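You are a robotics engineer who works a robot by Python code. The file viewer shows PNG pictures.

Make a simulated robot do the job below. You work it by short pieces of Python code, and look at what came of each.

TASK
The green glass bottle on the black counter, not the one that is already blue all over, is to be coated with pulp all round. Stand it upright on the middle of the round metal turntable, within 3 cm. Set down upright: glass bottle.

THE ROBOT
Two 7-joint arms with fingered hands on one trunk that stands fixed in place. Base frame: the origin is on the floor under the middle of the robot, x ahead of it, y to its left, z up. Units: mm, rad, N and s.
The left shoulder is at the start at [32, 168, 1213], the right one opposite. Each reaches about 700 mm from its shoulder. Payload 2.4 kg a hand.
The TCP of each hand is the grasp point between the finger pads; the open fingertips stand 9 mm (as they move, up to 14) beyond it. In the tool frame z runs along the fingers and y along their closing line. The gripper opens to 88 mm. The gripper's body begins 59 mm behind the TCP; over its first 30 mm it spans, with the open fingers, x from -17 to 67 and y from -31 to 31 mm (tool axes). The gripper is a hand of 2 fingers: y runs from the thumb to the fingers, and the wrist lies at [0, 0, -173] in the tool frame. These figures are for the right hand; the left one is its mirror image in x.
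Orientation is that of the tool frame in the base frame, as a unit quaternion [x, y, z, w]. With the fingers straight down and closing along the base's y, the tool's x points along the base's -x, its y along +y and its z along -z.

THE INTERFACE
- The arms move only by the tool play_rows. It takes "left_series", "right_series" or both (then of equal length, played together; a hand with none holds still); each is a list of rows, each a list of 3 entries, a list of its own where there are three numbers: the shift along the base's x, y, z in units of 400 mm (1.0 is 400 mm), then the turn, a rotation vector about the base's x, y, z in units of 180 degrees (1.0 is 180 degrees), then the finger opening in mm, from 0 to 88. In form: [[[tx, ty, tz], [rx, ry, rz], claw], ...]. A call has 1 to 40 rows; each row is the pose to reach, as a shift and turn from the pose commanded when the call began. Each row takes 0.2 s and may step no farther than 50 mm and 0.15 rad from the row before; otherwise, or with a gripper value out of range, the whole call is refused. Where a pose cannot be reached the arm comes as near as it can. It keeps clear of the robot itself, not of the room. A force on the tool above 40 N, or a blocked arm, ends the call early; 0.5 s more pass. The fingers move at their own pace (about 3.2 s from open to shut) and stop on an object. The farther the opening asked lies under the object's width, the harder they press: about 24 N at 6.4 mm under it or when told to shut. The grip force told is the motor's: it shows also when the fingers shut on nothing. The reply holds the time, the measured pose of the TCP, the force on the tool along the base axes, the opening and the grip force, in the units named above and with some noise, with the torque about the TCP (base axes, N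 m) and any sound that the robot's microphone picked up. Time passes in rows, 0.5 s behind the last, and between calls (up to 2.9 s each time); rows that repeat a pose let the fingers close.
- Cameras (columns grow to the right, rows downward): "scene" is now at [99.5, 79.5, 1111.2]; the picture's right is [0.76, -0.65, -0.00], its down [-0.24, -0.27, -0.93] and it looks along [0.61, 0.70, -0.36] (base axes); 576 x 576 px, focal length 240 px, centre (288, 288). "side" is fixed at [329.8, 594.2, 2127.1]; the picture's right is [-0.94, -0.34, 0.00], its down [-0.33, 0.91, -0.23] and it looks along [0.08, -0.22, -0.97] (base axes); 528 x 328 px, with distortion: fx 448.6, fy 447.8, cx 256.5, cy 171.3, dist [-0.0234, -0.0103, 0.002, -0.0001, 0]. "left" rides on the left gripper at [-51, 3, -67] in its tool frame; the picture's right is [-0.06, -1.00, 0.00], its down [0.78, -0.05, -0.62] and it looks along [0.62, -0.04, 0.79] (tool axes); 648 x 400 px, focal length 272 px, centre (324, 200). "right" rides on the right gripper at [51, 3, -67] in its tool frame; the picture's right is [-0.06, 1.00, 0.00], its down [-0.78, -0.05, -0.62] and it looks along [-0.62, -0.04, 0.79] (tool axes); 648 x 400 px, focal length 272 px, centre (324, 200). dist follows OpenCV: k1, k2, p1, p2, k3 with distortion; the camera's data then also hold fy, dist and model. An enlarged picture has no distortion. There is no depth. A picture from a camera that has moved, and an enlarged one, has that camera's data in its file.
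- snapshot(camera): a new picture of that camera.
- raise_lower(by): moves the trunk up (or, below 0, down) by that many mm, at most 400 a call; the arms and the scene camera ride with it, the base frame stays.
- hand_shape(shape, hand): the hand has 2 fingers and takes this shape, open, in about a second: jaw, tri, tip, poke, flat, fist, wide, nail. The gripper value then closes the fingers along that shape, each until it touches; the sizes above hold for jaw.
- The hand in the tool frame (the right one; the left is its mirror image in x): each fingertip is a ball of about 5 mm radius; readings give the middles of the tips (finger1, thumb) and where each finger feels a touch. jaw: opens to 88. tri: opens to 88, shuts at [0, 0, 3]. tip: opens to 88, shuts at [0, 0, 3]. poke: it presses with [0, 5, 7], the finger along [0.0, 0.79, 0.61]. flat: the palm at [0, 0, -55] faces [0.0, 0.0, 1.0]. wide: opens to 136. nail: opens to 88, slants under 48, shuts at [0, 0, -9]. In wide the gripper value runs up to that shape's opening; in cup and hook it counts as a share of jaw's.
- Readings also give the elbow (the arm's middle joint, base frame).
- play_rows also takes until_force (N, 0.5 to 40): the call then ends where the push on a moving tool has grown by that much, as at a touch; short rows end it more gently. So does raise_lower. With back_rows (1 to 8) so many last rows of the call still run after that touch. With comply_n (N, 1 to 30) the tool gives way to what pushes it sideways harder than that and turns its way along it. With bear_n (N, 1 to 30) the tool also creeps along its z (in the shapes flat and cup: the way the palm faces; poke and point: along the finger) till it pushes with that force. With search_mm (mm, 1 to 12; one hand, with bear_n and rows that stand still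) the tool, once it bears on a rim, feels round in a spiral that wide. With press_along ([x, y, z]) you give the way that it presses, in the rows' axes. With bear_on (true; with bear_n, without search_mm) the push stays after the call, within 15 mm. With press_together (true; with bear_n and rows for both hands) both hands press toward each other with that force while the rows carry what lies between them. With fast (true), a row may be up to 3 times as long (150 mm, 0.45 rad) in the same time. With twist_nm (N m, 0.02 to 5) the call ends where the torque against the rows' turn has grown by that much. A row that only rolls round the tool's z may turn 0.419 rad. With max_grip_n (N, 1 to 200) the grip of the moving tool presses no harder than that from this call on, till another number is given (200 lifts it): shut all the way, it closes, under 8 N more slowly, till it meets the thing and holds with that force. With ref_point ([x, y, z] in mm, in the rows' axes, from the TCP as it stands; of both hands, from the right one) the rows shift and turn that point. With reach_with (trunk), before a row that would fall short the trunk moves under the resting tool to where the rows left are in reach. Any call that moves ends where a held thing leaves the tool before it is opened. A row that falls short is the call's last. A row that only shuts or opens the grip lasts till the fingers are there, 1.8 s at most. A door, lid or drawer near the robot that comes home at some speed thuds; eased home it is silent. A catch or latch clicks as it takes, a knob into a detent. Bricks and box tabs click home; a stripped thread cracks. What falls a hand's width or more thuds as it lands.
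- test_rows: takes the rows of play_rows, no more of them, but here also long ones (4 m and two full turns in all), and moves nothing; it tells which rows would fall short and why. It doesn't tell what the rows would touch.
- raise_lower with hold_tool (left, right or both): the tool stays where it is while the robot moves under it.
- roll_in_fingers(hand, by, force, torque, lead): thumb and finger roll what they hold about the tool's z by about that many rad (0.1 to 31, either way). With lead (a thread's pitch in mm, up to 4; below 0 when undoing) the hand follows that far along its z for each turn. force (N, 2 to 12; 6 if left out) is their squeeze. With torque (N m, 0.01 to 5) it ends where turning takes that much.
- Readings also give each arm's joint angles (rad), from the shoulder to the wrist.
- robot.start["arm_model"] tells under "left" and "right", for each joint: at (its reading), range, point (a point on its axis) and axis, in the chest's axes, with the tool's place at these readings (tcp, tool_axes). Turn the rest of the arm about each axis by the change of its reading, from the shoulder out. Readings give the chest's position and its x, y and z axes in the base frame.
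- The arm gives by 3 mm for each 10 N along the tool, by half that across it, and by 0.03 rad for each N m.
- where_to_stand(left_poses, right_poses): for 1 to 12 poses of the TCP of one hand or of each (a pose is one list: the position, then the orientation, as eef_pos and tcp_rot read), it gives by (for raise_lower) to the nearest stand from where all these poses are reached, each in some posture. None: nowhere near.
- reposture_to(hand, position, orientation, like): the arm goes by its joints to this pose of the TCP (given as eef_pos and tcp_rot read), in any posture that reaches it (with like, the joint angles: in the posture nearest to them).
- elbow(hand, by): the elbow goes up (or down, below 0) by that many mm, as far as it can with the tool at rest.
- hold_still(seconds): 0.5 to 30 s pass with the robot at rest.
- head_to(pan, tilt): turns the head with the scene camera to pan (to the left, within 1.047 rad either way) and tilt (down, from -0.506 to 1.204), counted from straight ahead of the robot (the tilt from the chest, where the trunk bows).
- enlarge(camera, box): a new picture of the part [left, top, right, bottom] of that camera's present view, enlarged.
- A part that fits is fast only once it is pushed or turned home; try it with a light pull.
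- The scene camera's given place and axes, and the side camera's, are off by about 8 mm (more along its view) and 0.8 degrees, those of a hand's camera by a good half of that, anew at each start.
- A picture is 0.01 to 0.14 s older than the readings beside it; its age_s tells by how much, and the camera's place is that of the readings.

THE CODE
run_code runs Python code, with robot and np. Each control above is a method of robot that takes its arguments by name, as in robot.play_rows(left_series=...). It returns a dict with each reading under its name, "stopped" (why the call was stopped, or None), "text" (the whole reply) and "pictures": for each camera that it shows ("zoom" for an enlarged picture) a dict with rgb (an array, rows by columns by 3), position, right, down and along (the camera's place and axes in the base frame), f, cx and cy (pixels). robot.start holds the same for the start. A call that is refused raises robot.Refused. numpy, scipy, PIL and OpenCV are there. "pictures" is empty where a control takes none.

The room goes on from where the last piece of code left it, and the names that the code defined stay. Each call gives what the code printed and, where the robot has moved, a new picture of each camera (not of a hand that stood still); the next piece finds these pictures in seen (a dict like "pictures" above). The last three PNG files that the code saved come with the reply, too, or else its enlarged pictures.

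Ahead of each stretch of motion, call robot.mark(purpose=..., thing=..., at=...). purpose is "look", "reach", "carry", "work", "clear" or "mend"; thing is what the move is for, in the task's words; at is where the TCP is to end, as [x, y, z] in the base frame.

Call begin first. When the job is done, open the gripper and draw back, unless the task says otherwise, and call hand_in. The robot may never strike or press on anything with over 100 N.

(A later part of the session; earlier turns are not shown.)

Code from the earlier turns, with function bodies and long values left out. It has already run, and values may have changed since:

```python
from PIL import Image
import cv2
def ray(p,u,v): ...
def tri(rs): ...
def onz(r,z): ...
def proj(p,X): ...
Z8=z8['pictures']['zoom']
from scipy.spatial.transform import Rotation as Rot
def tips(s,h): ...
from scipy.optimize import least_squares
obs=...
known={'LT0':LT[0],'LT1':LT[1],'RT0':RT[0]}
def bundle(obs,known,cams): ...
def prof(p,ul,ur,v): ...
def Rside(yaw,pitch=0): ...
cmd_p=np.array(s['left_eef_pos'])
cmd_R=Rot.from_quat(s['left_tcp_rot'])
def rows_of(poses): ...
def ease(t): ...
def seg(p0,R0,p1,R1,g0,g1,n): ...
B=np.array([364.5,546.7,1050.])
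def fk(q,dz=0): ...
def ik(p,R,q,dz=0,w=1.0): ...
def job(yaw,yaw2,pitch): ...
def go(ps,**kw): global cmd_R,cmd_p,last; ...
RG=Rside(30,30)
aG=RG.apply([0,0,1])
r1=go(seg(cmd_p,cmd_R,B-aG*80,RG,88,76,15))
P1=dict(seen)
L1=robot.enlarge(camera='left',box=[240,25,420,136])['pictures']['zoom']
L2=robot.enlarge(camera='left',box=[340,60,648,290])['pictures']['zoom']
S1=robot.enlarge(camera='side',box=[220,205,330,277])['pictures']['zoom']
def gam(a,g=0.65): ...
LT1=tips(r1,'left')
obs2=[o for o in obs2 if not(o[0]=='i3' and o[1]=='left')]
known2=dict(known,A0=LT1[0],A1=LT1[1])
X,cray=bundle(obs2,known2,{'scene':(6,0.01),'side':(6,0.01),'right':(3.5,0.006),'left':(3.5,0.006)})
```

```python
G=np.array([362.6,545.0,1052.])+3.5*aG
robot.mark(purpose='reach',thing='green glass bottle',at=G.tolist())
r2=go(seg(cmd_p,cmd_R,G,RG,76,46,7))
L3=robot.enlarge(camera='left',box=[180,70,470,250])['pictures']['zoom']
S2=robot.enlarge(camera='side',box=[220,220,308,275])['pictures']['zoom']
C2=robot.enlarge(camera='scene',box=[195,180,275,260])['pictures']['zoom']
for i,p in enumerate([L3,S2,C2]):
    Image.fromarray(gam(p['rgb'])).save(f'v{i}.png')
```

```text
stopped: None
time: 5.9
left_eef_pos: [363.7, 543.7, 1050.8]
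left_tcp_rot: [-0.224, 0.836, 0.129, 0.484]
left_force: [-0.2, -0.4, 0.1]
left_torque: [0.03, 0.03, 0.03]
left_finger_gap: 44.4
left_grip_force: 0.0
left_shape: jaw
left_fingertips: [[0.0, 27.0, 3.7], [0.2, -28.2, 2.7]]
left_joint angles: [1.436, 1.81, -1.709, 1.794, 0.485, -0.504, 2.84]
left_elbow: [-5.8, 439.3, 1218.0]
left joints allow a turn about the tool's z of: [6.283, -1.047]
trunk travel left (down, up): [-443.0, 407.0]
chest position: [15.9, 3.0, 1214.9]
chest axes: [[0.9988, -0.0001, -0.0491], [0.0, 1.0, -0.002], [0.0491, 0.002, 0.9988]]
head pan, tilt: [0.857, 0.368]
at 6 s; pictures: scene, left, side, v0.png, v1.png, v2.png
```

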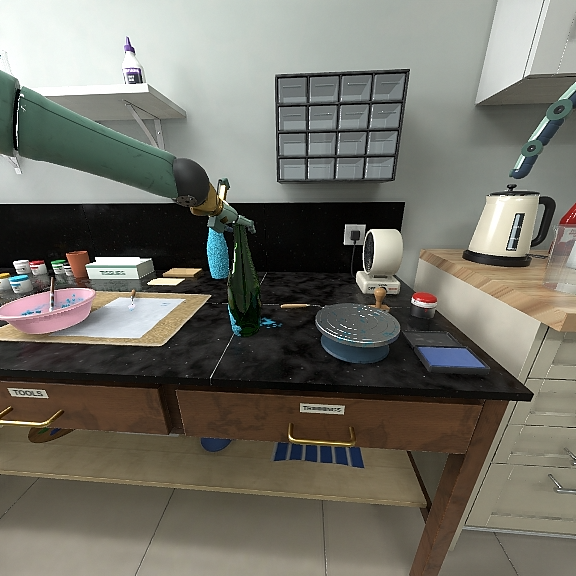

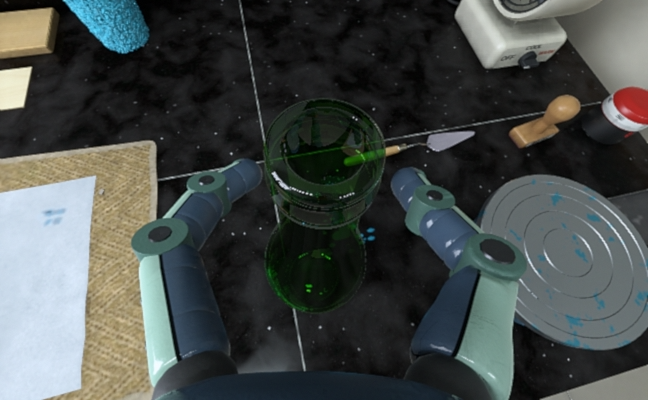

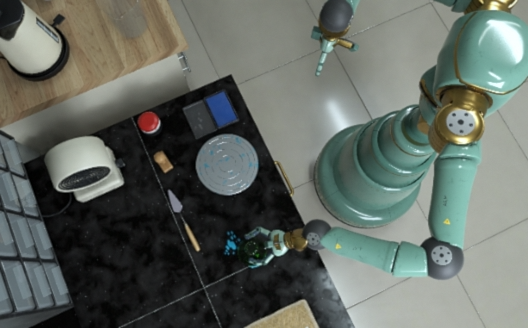

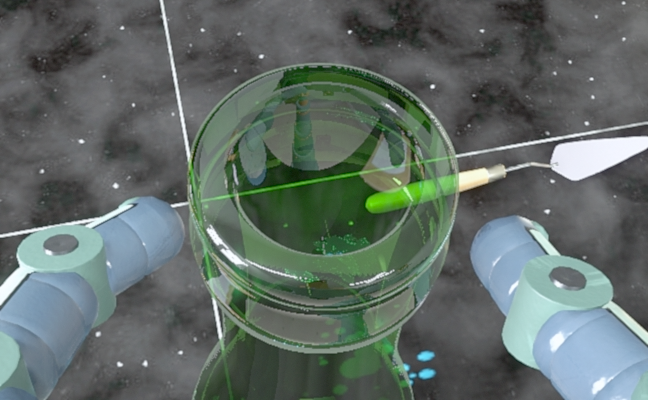

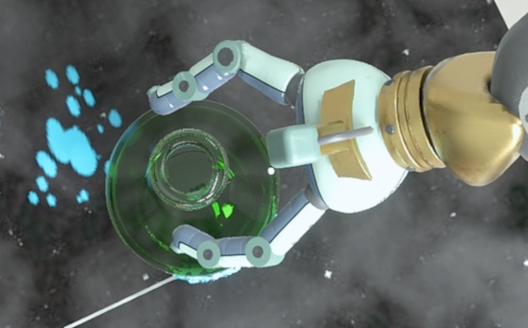

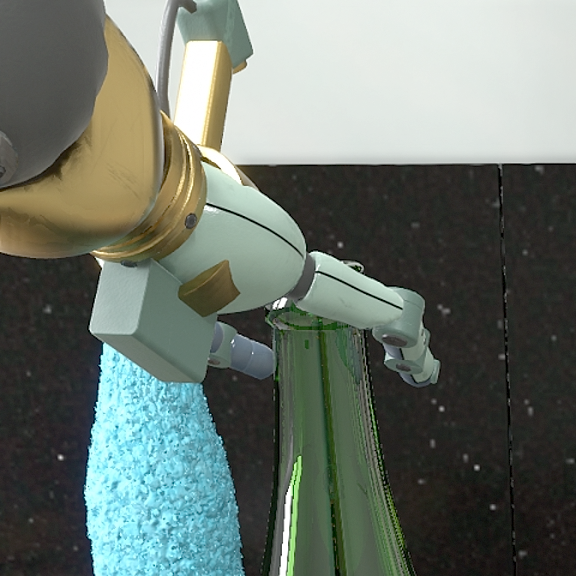

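```python
LT2=tips(r2,'left');mid=LT2.mean(0)
h=np.array([np.cos(np.radians(30)),np.sin(np.radians(30)),0]);lat=np.array([-h[1],h[0],0])
print(LT2,proj(L3,LT2))
b2,e=tri([cray('left',L1,320,135),cray('left',L3,322,176)]);print(b2,e,(b2-mid)@h,(b2-mid)@lat)
b3=onz(cray('left',L3,322,176),1078.5);print(b3,(b3-mid)@h,(b3-mid)@lat)
m=(onz(cray('side',S2,160,100),1049)+onz(cray('side',S2,183,237),1049))/2
b4=onz(cray('side',S2,188.5,169),1065);print(m,b4,(b4-m)@h,(b4-m)@lat)
```

```text
[[ 352.99625538  568.69214376 1048.9258064 ]
 [ 379.72628701  520.38650308 1049.31373423]] [[140.28119535 259.9533701 ]
 [523.6912674  283.94723975]]
[ 360.3  544.6 1080.9] [0.3, 0.3] -5.218876547426553 3.083183060241855
[ 361.5  545.5 1078.5] -3.729646062885247 3.262605923647836
[ 369.1  545.8 1049. ] [ 362.1  544.7 1065. ] -6.612177826491026 2.547372055837196
at 6 s; pictures: none, as the robot has not moved
```

```python
G2=G-3.5*h+2.2*lat+np.array([0,0,2.0])
robot.mark(purpose='reach',thing='green glass bottle',at=G2.tolist())
r3=go(seg(cmd_p,cmd_R,G2,RG,44,34,2)+[(G2,RG,0)])
L4=robot.enlarge(camera='left',box=[180,70,470,250])['pictures']['zoom']
S3=robot.enlarge(camera='side',box=[220,220,308,275])['pictures']['zoom']
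C3=robot.enlarge(camera='scene',box=[180,205,320,345])['pictures']['zoom']
for i,p in enumerate([L4,S3,C3]):
    Image.fromarray(gam(p['rgb'])).save(f'v{i}.png')
```

```text
stopped: None
time: 7.6
left_eef_pos: [358.9, 546.1, 1053.3]
left_tcp_rot: [-0.224, 0.836, 0.129, 0.484]
left_force: [0.9, 0.4, 0.2]
left_torque: [0.03, 0.01, 0.03]
left_finger_gap: 25.1
left_grip_force: 13.3
left_shape: jaw
left_fingertips: [[-0.1, 16.4, 3.0], [-0.4, -17.8, 3.1]]
left_touch: [[0.1, 12.4, 3.0], [1.0, -15.7, 1.6]]
left_joint angles: [1.435, 1.826, -1.705, 1.803, 0.489, -0.501, 2.833]
left_elbow: [-9.2, 437.7, 1220.2]
left joints allow a turn about the tool's z of: [6.283, -1.047]
trunk travel left (down, up): [-443.0, 407.0]
chest position: [15.9, 3.0, 1214.9]
chest axes: [[0.9988, -0.0001, -0.0492], [0.0, 1.0, -0.002], [0.0492, 0.002, 0.9988]]
head pan, tilt: [0.857, 0.368]
at 8 s; pictures: scene, left, side, v0.png, v1.png, v2.png
```

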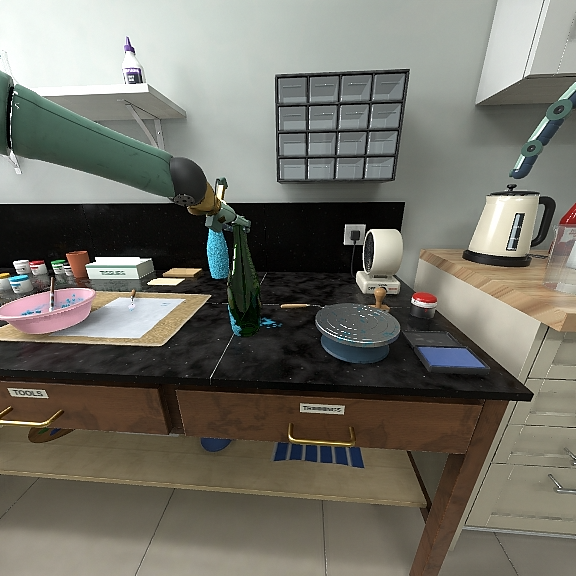

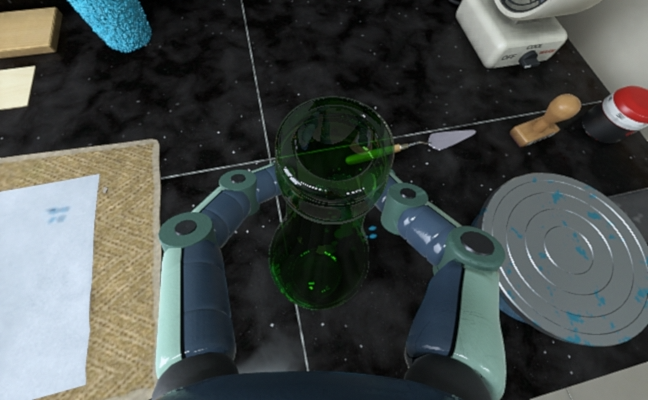

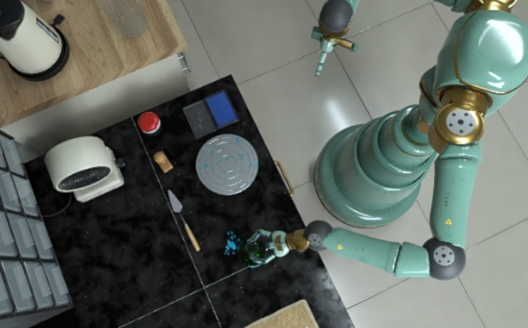

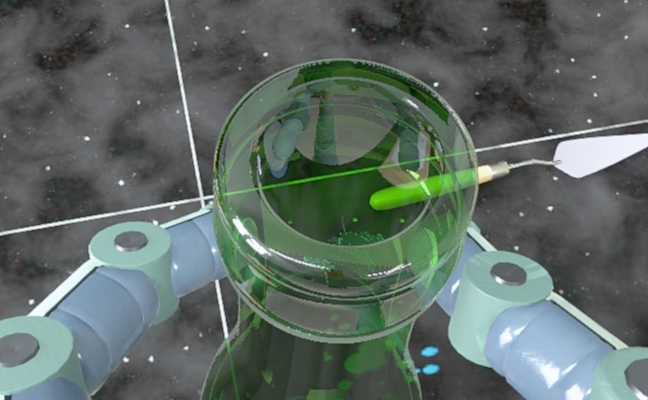

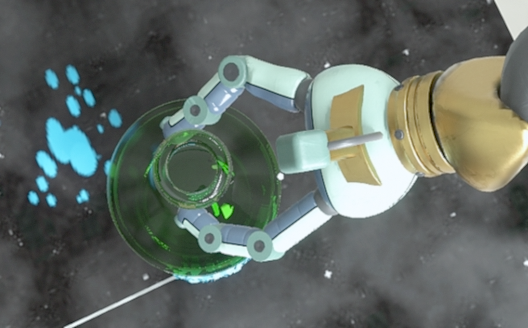

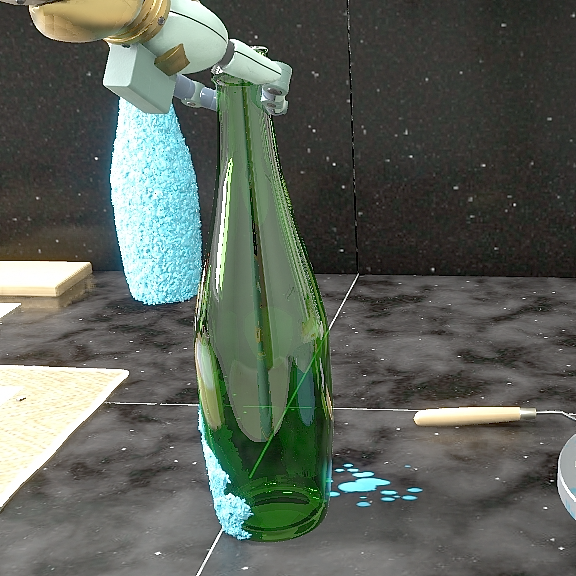

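```python
T=np.array([X['tt'][0],X['tt'][1],G2[2]+62])
robot.mark(purpose='carry',thing='green glass bottle',at=T.tolist())
r4=go(seg(cmd_p,cmd_R,G2+[0,0,25],RG,0,0,4))
L5=robot.enlarge(camera='left',box=[180,70,470,250])['pictures']['zoom']
C4=robot.enlarge(camera='scene',box=[170,190,330,350])['pictures']['zoom']
for i,p in enumerate([L5,C4]):
    Image.fromarray(gam(p['rgb'])).save(f'u{i}.png')
```

```text
stopped: None
time: 8.8
left_eef_pos: [357.8, 545.7, 1078.7]
left_tcp_rot: [-0.223, 0.837, 0.129, 0.483]
left_force: [-0.4, -0.3, -3.2]
left_torque: [-0.02, 0.02, -0.02]
left_finger_gap: 24.0
left_grip_force: 23.8
left_shape: jaw
left_fingertips: [[-0.7, 14.4, 3.8], [0.0, -14.6, 0.8]]
left_touch: [[0.1, 12.5, 2.1], [-0.2, -14.5, 1.1]]
left_joint angles: [1.405, 1.854, -1.592, 1.833, 0.637, -0.545, 2.693]
left_elbow: [-16.1, 436.9, 1224.9]
left joints allow a turn about the tool's z of: [6.283, -1.047]
trunk travel left (down, up): [-443.0, 407.0]
chest position: [15.6, 3.3, 1215.1]
chest axes: [[0.9988, -0.0001, -0.0494], [0.0, 1.0, -0.0025], [0.0494, 0.0025, 0.9988]]
head pan, tilt: [0.857, 0.368]
at 9 s; pictures: scene, left, side, u0.png, u1.png
```

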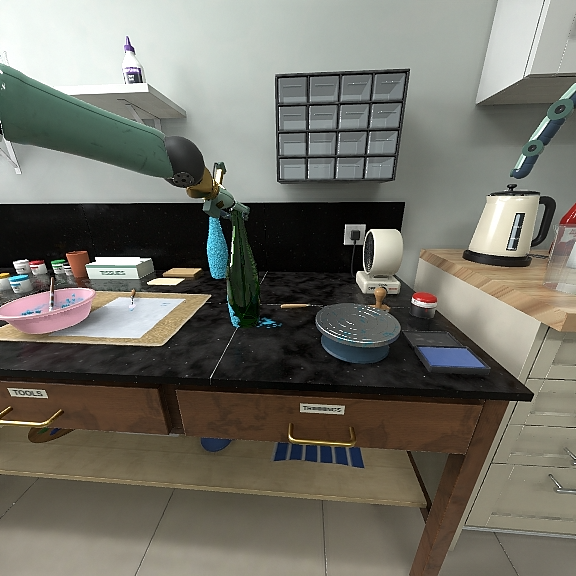

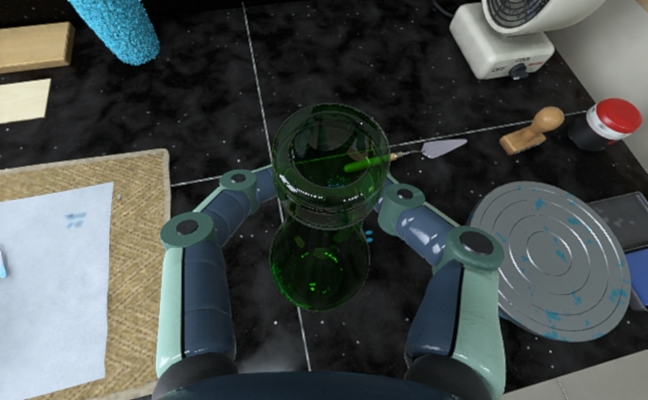

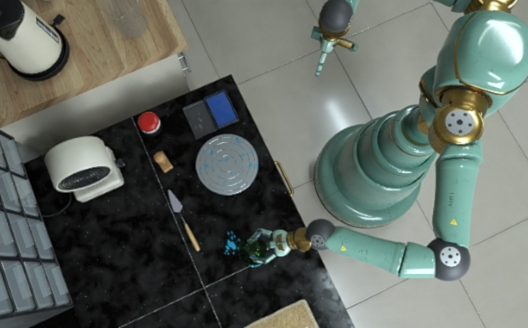

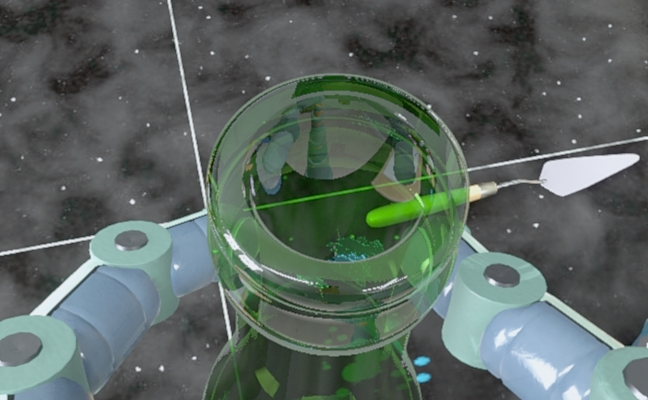

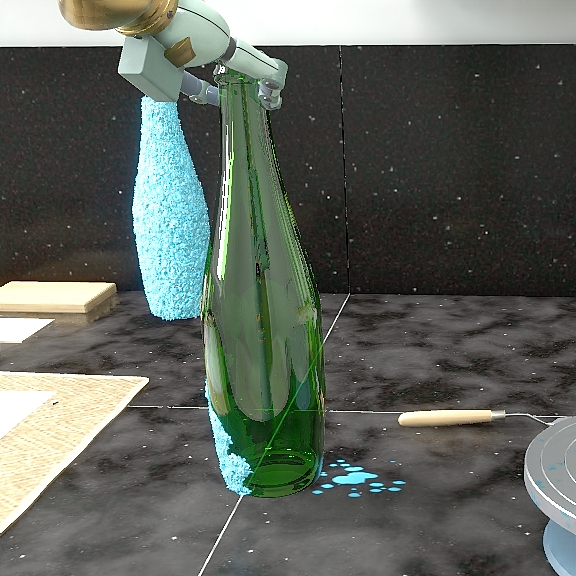

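```python
def bez(P,R0,R1,g0,g1,n):
    w=(R1*R0.inv()).as_rotvec();out=[]
    for i in range(1,n+1):
        t=ease(i/n)
        out.append(((1-t)**3*P[0]+3*t*(1-t)**2*P[1]+3*t*t*(1-t)*P[2]+t**3*P[3],Rot.from_rotvec(w*t)*R0,g0+(g1-g0)*i/n))
    return out
RT_=Rside(12,30)
ps=bez([cmd_p,cmd_p+[10,-14,95],T+[-20,28,50],T+[0,0,18]],cmd_R,RT_,0,0,18)
clear=min(p[2]-T[2] for p,_,_ in ps[:-5] if np.linalg.norm((p-T)[:2])<160)
tr=robot.test_rows(left_series=rows_of(ps))['text'];print(clear,tr)
assert clear>20 and 'every row' in tr
r5=go(ps)
L6=robot.enlarge(camera='left',box=[180,170,470,350])['pictures']['zoom']
C5=robot.enlarge(camera='scene',box=[270,175,460,365])['pictures']['zoom']
S4=robot.enlarge(camera='side',box=[180,120,280,200])['pictures']['zoom']
for i,p in enumerate([L6,C5,S4]):
    Image.fromarray(gam(p['rgb'],.8)).save(f'v{i}.png')
```

```text
33.01547020497151 every row is in reach
left fingertips at the last pose, as now bent (base frame): [[515.0, 347.0, 1132.0], [521.0, 316.0, 1132.0]]
stopped: None
time: 12.9
left_eef_pos: [516.5, 332.1, 1133.8]
left_tcp_rot: [-0.093, 0.861, 0.052, 0.497]
left_force: [-0.8, -0.2, -3.9]
left_torque: [0.02, 0.04, -0.02]
left_finger_gap: 24.0
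left_grip_force: 23.8
left_shape: jaw
left_fingertips: [[-0.7, 14.4, 3.8], [0.0, -14.6, 0.8]]
left_touch: [[0.3, 13.5, 2.0], [-0.1, -13.9, 0.3]]
left_joint angles: [1.436, 1.243, -1.321, 1.848, 0.684, -0.986, 2.616]
left_elbow: [142.9, 418.0, 1199.3]
left joints allow a turn about the tool's z of: [5.934, -0.524]
trunk travel left (down, up): [-443.0, 407.0]
chest position: [17.0, 2.8, 1214.3]
chest axes: [[0.9987, -0.0001, -0.0508], [0.0, 1.0, -0.0019], [0.0508, 0.0019, 0.9987]]
head pan, tilt: [0.857, 0.368]
at 13 s; pictures: scene, left, side, v0.png, v1.png, v2.png
```

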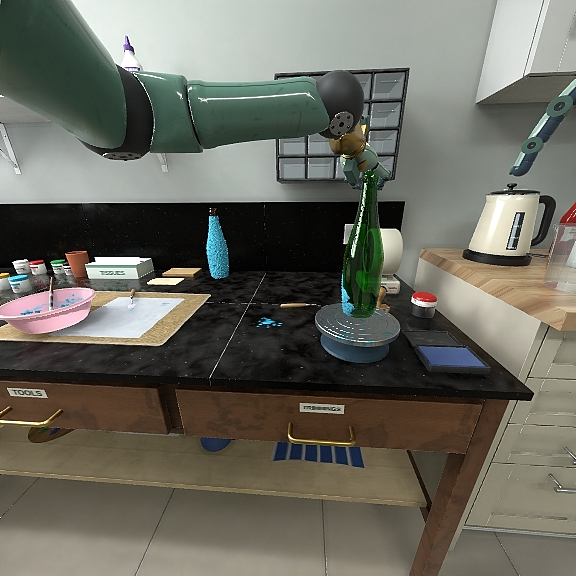

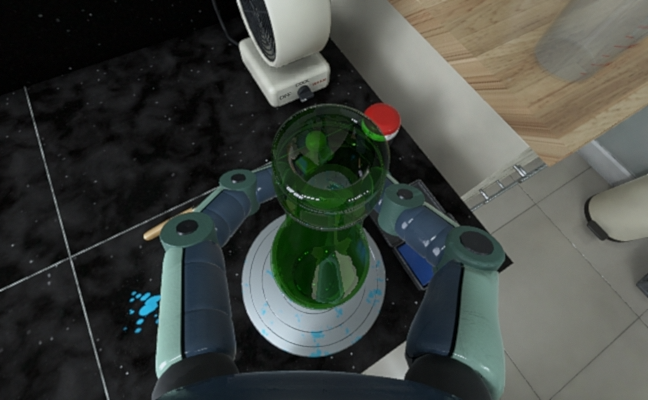

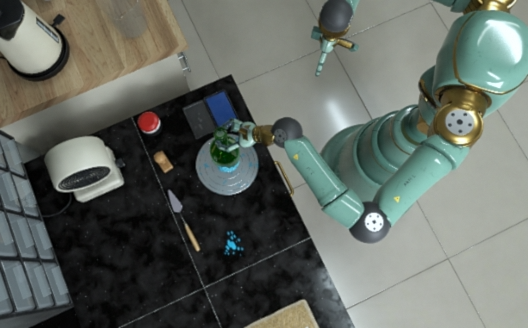

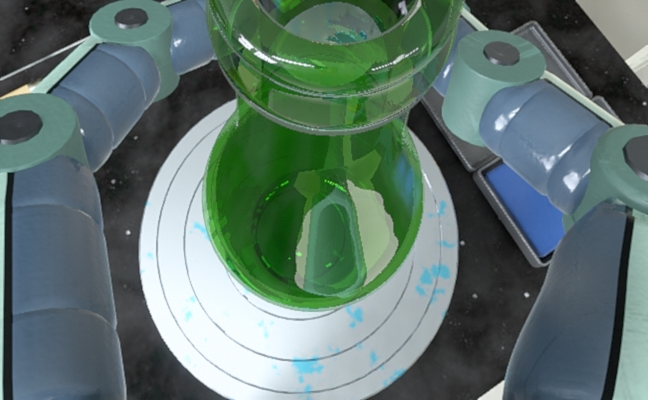

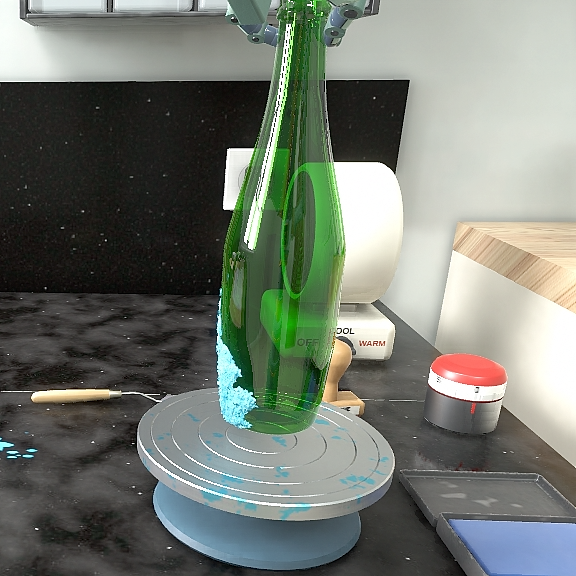

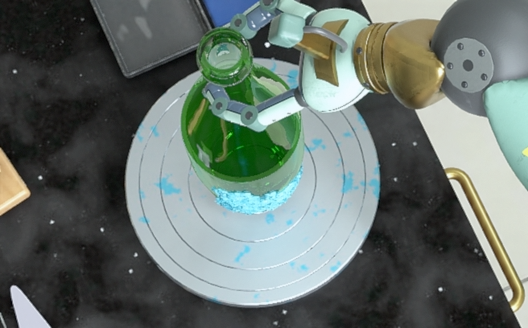

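```python
def rimfit(p,cam,z,c0,r0,angs):
    g=cv2.GaussianBlur(p['rgb'].astype(np.float32).mean(2),(0,0),1);pts=[]
    from scipy.ndimage import map_coordinates
    for a in np.radians(angs):
        rr=np.arange(r0-12,r0+12,.25);W=np.c_[c0[0]+rr*np.cos(a),c0[1]+rr*np.sin(a),np.full(len(rr),z)]
        uv=proj(p,W)
        if uv[:,1].max()>g.shape[0]-2: continue
        v=map_coordinates(g,[uv[:,1],uv[:,0]],order=1);k=np.argmax(v[:-8]-v[8:])+4
        pts.append(onz(cray(cam,p,*uv[k]),z)[:2])
    pts=np.array(pts);r=least_squares(lambda x:np.linalg.norm(pts-x[:2],axis=1)-x[2],[*c0[:2],r0],loss='soft_l1')
    return r.x.round(1),np.abs(r.fun).mean().round(2),len(pts)
print(rimfit(seen['left'],'left',862,T,90,np.arange(55,315,5)))
print('top',onz(cray('left',L5,337,187),1078.5+80),'base',onz(cray('left',L6,304,231),882),onz(cray('scene',C5,277,412),882))
```

```text
(array([519.3, 331.8,  89. ]), np.float64(0.2), 52)
top [ 327.9  530.7 1158.5] base [518.5 329.8 882. ] [525.2 326.  882. ]
at 13 s; pictures: none, as the robot has not moved
```

```python
robot.mark(purpose='carry',thing='green glass bottle',at=T.tolist())
p0=cmd_p.copy()
ds=[3,7,11,13.5,15,16.2,17.4,18.6,19.8,21,22.2,23.4,24.6]
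r6=go([(p0+[0,min(d/11,1)*1.0,-d],cmd_R,0) for d in ds],until_force=3.0)
C6=robot.enlarge(camera='scene',box=[270,175,460,365])['pictures']['zoom']
Image.fromarray(C6['rgb']).save('t0.png')
```

```text
stopped: stopped in row 10 (left hand): the force on the tool changed by as much as was asked; the commanded pose now lies on the row's line, as far along as the tool got
time: 15.4
left_eef_pos: [516.1, 331.9, 1115.5]
left_tcp_rot: [-0.093, 0.861, 0.052, 0.497]
left_force: [1.4, -0.6, -2.0]
left_torque: [0.01, 0.01, 0.01]
left_finger_gap: 24.3
left_grip_force: 23.5
left_shape: jaw
left_fingertips: [[-0.7, 14.4, 3.8], [0.0, -14.6, 0.8]]
left_touch: [[0.5, 13.1, 2.0], [0.7, -14.2, 0.5]]
left_joint angles: [1.391, 1.243, -1.328, 1.843, 0.637, -0.955, 2.653]
left_elbow: [143.4, 413.6, 1194.6]
left joints allow a turn about the tool's z of: [6.109, -0.349]
trunk travel left (down, up): [-443.0, 407.0]
chest position: [16.8, 2.6, 1214.3]
chest axes: [[0.9987, -0.0001, -0.0506], [0.0, 1.0, -0.0018], [0.0506, 0.0018, 0.9987]]
head pan, tilt: [0.857, 0.368]
stopped in row 10 (left hand): the force on the tool changed by as much as was asked; the commanded pose now lies on the row's line, as far along as the tool got
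at 15 s; pictures: scene, left, side, t0.png
```

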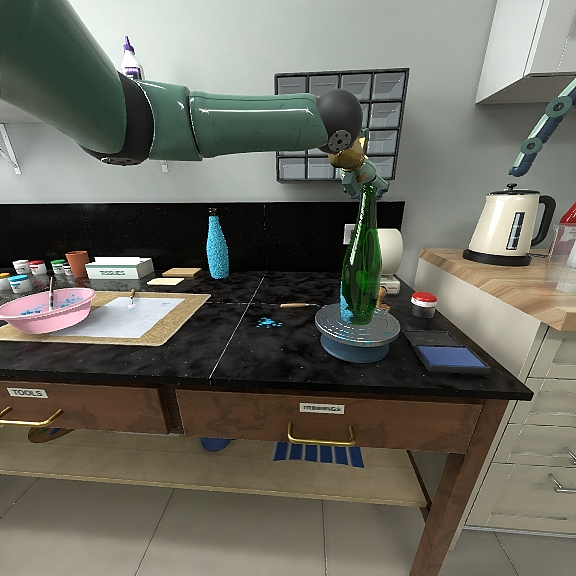

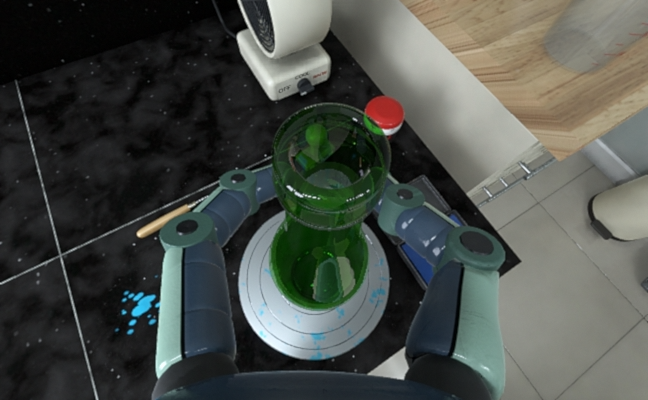

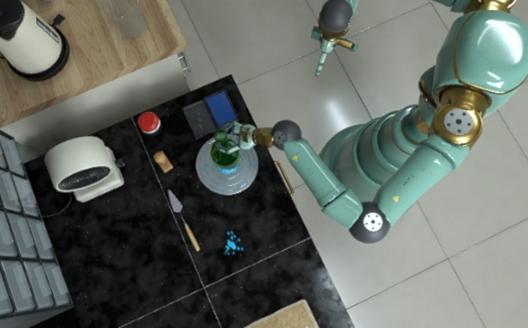

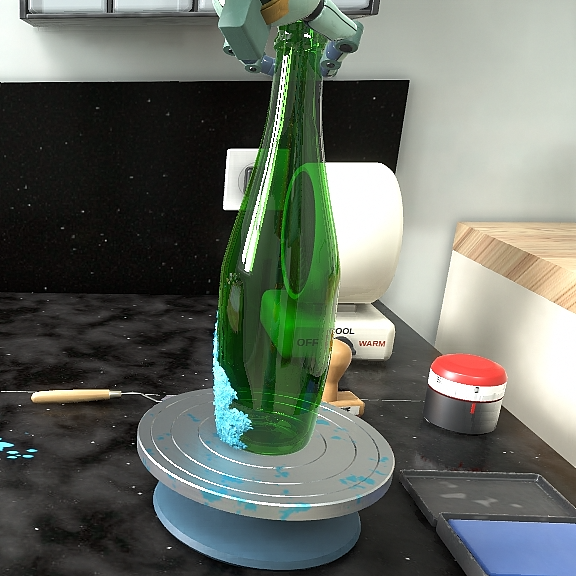

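```python
a2=cmd_R.apply([0,0,1]);p1=cmd_p+[0,0,-0.7];E=p1-a2*115
ps=[(p1,cmd_R,0),(p1,cmd_R,56)]+seg(p1,cmd_R,E,cmd_R,56,88,8)
tr=robot.test_rows(left_series=rows_of(ps))['text'];print(tr)
assert 'every row' in tr
robot.mark(purpose='clear',thing='green glass bottle',at=E.tolist())
r7=go(ps)
L7=robot.enlarge(camera='left',box=[150,0,510,260])['pictures']['zoom']
C7=robot.enlarge(camera='scene',box=[270,175,460,365])['pictures']['zoom']
S7=robot.enlarge(camera='side',box=[180,120,280,200])['pictures']['zoom']
for i,p in enumerate([L7,C7,S7]):
    Image.fromarray(gam(p['rgb'],.8)).save(f'v{i}.png')
```

```text
every row is in reach
left fingertips at the last pose, as now bent (base frame): [[418.0, 327.0, 1171.0], [423.0, 296.0, 1171.0]]
stopped: None
time: 18.6
left_eef_pos: [417.7, 312.1, 1172.0]
left_tcp_rot: [-0.093, 0.861, 0.052, 0.498]
left_force: [0.1, 0.5, 0.7]
left_torque: [-0.01, -0.02, -0.02]
left_finger_gap: 86.9
left_grip_force: 0.1
left_shape: jaw
left_fingertips: [[-0.1, 48.9, 2.8], [-0.3, -49.8, 2.9]]
left_joint angles: [1.459, 1.501, -1.204, 2.288, 0.787, -1.187, 2.695]
left_elbow: [78.0, 436.0, 1214.3]
left joints allow a turn about the tool's z of: [5.585, -0.175]
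trunk travel left (down, up): [-443.0, 407.0]
chest position: [15.9, 1.5, 1214.8]
chest axes: [[0.9988, -0.0001, -0.0499], [0.0, 1.0, -0.0017], [0.0499, 0.0017, 0.9988]]
head pan, tilt: [0.857, 0.368]
at 19 s; pictures: scene, left, side, v0.png, v1.png, v2.png
```

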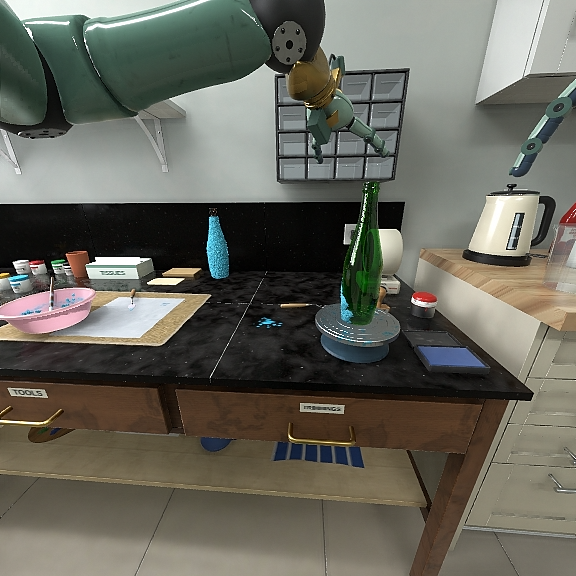

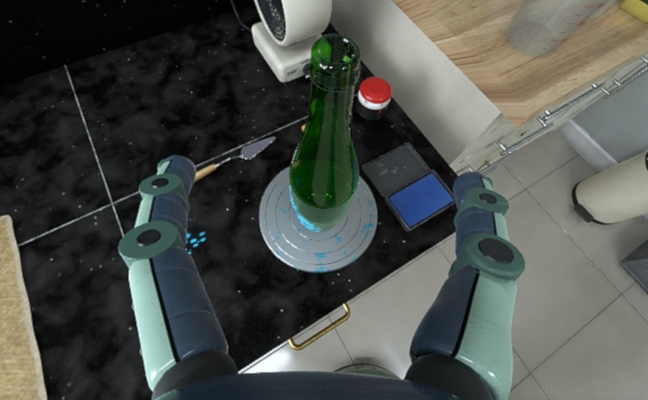

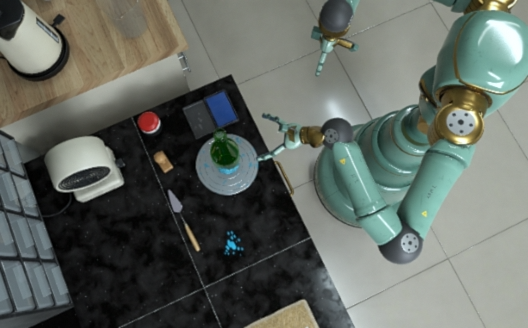

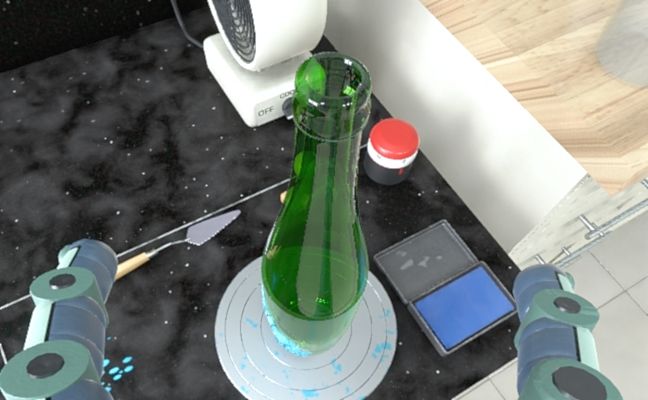

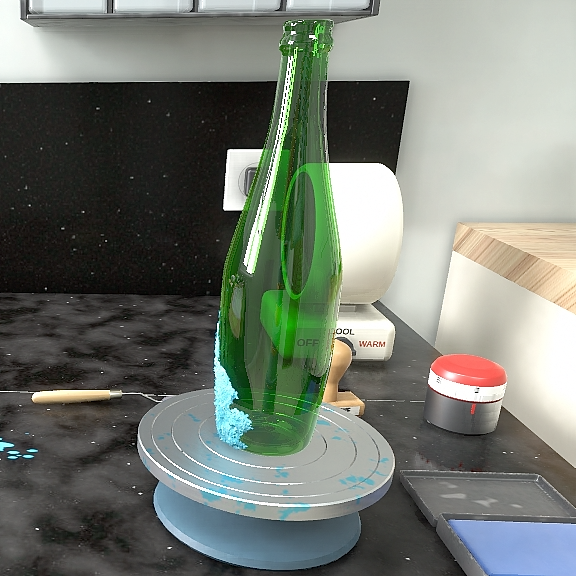

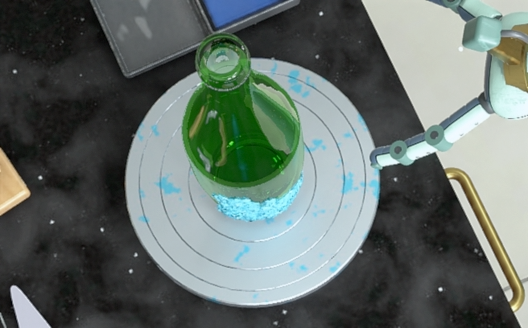

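```python
top,e=tri([cray('left',L7,333,77),cray('side',S7,222,59),cray('scene',C7,308,23)])
c=rimfit(seen['left'],'left',862,T,90,np.arange(55,315,5))
print(top,e,c,np.linalg.norm(top[:2]-c[0][:2]),np.linalg.norm(top[:2]-X['tt'][:2]))
```

```text
[ 516.8  330.5 1139.8] [0.6, 1.2, 0.7] (array([518. , 331.4,  89.4]), np.float64(0.37), 52) 1.5000000000000229 2.2450986455192896
at 19 s; pictures: none, as the robot has not moved
```

Request:
hand_in()

```text
Handed in.
```

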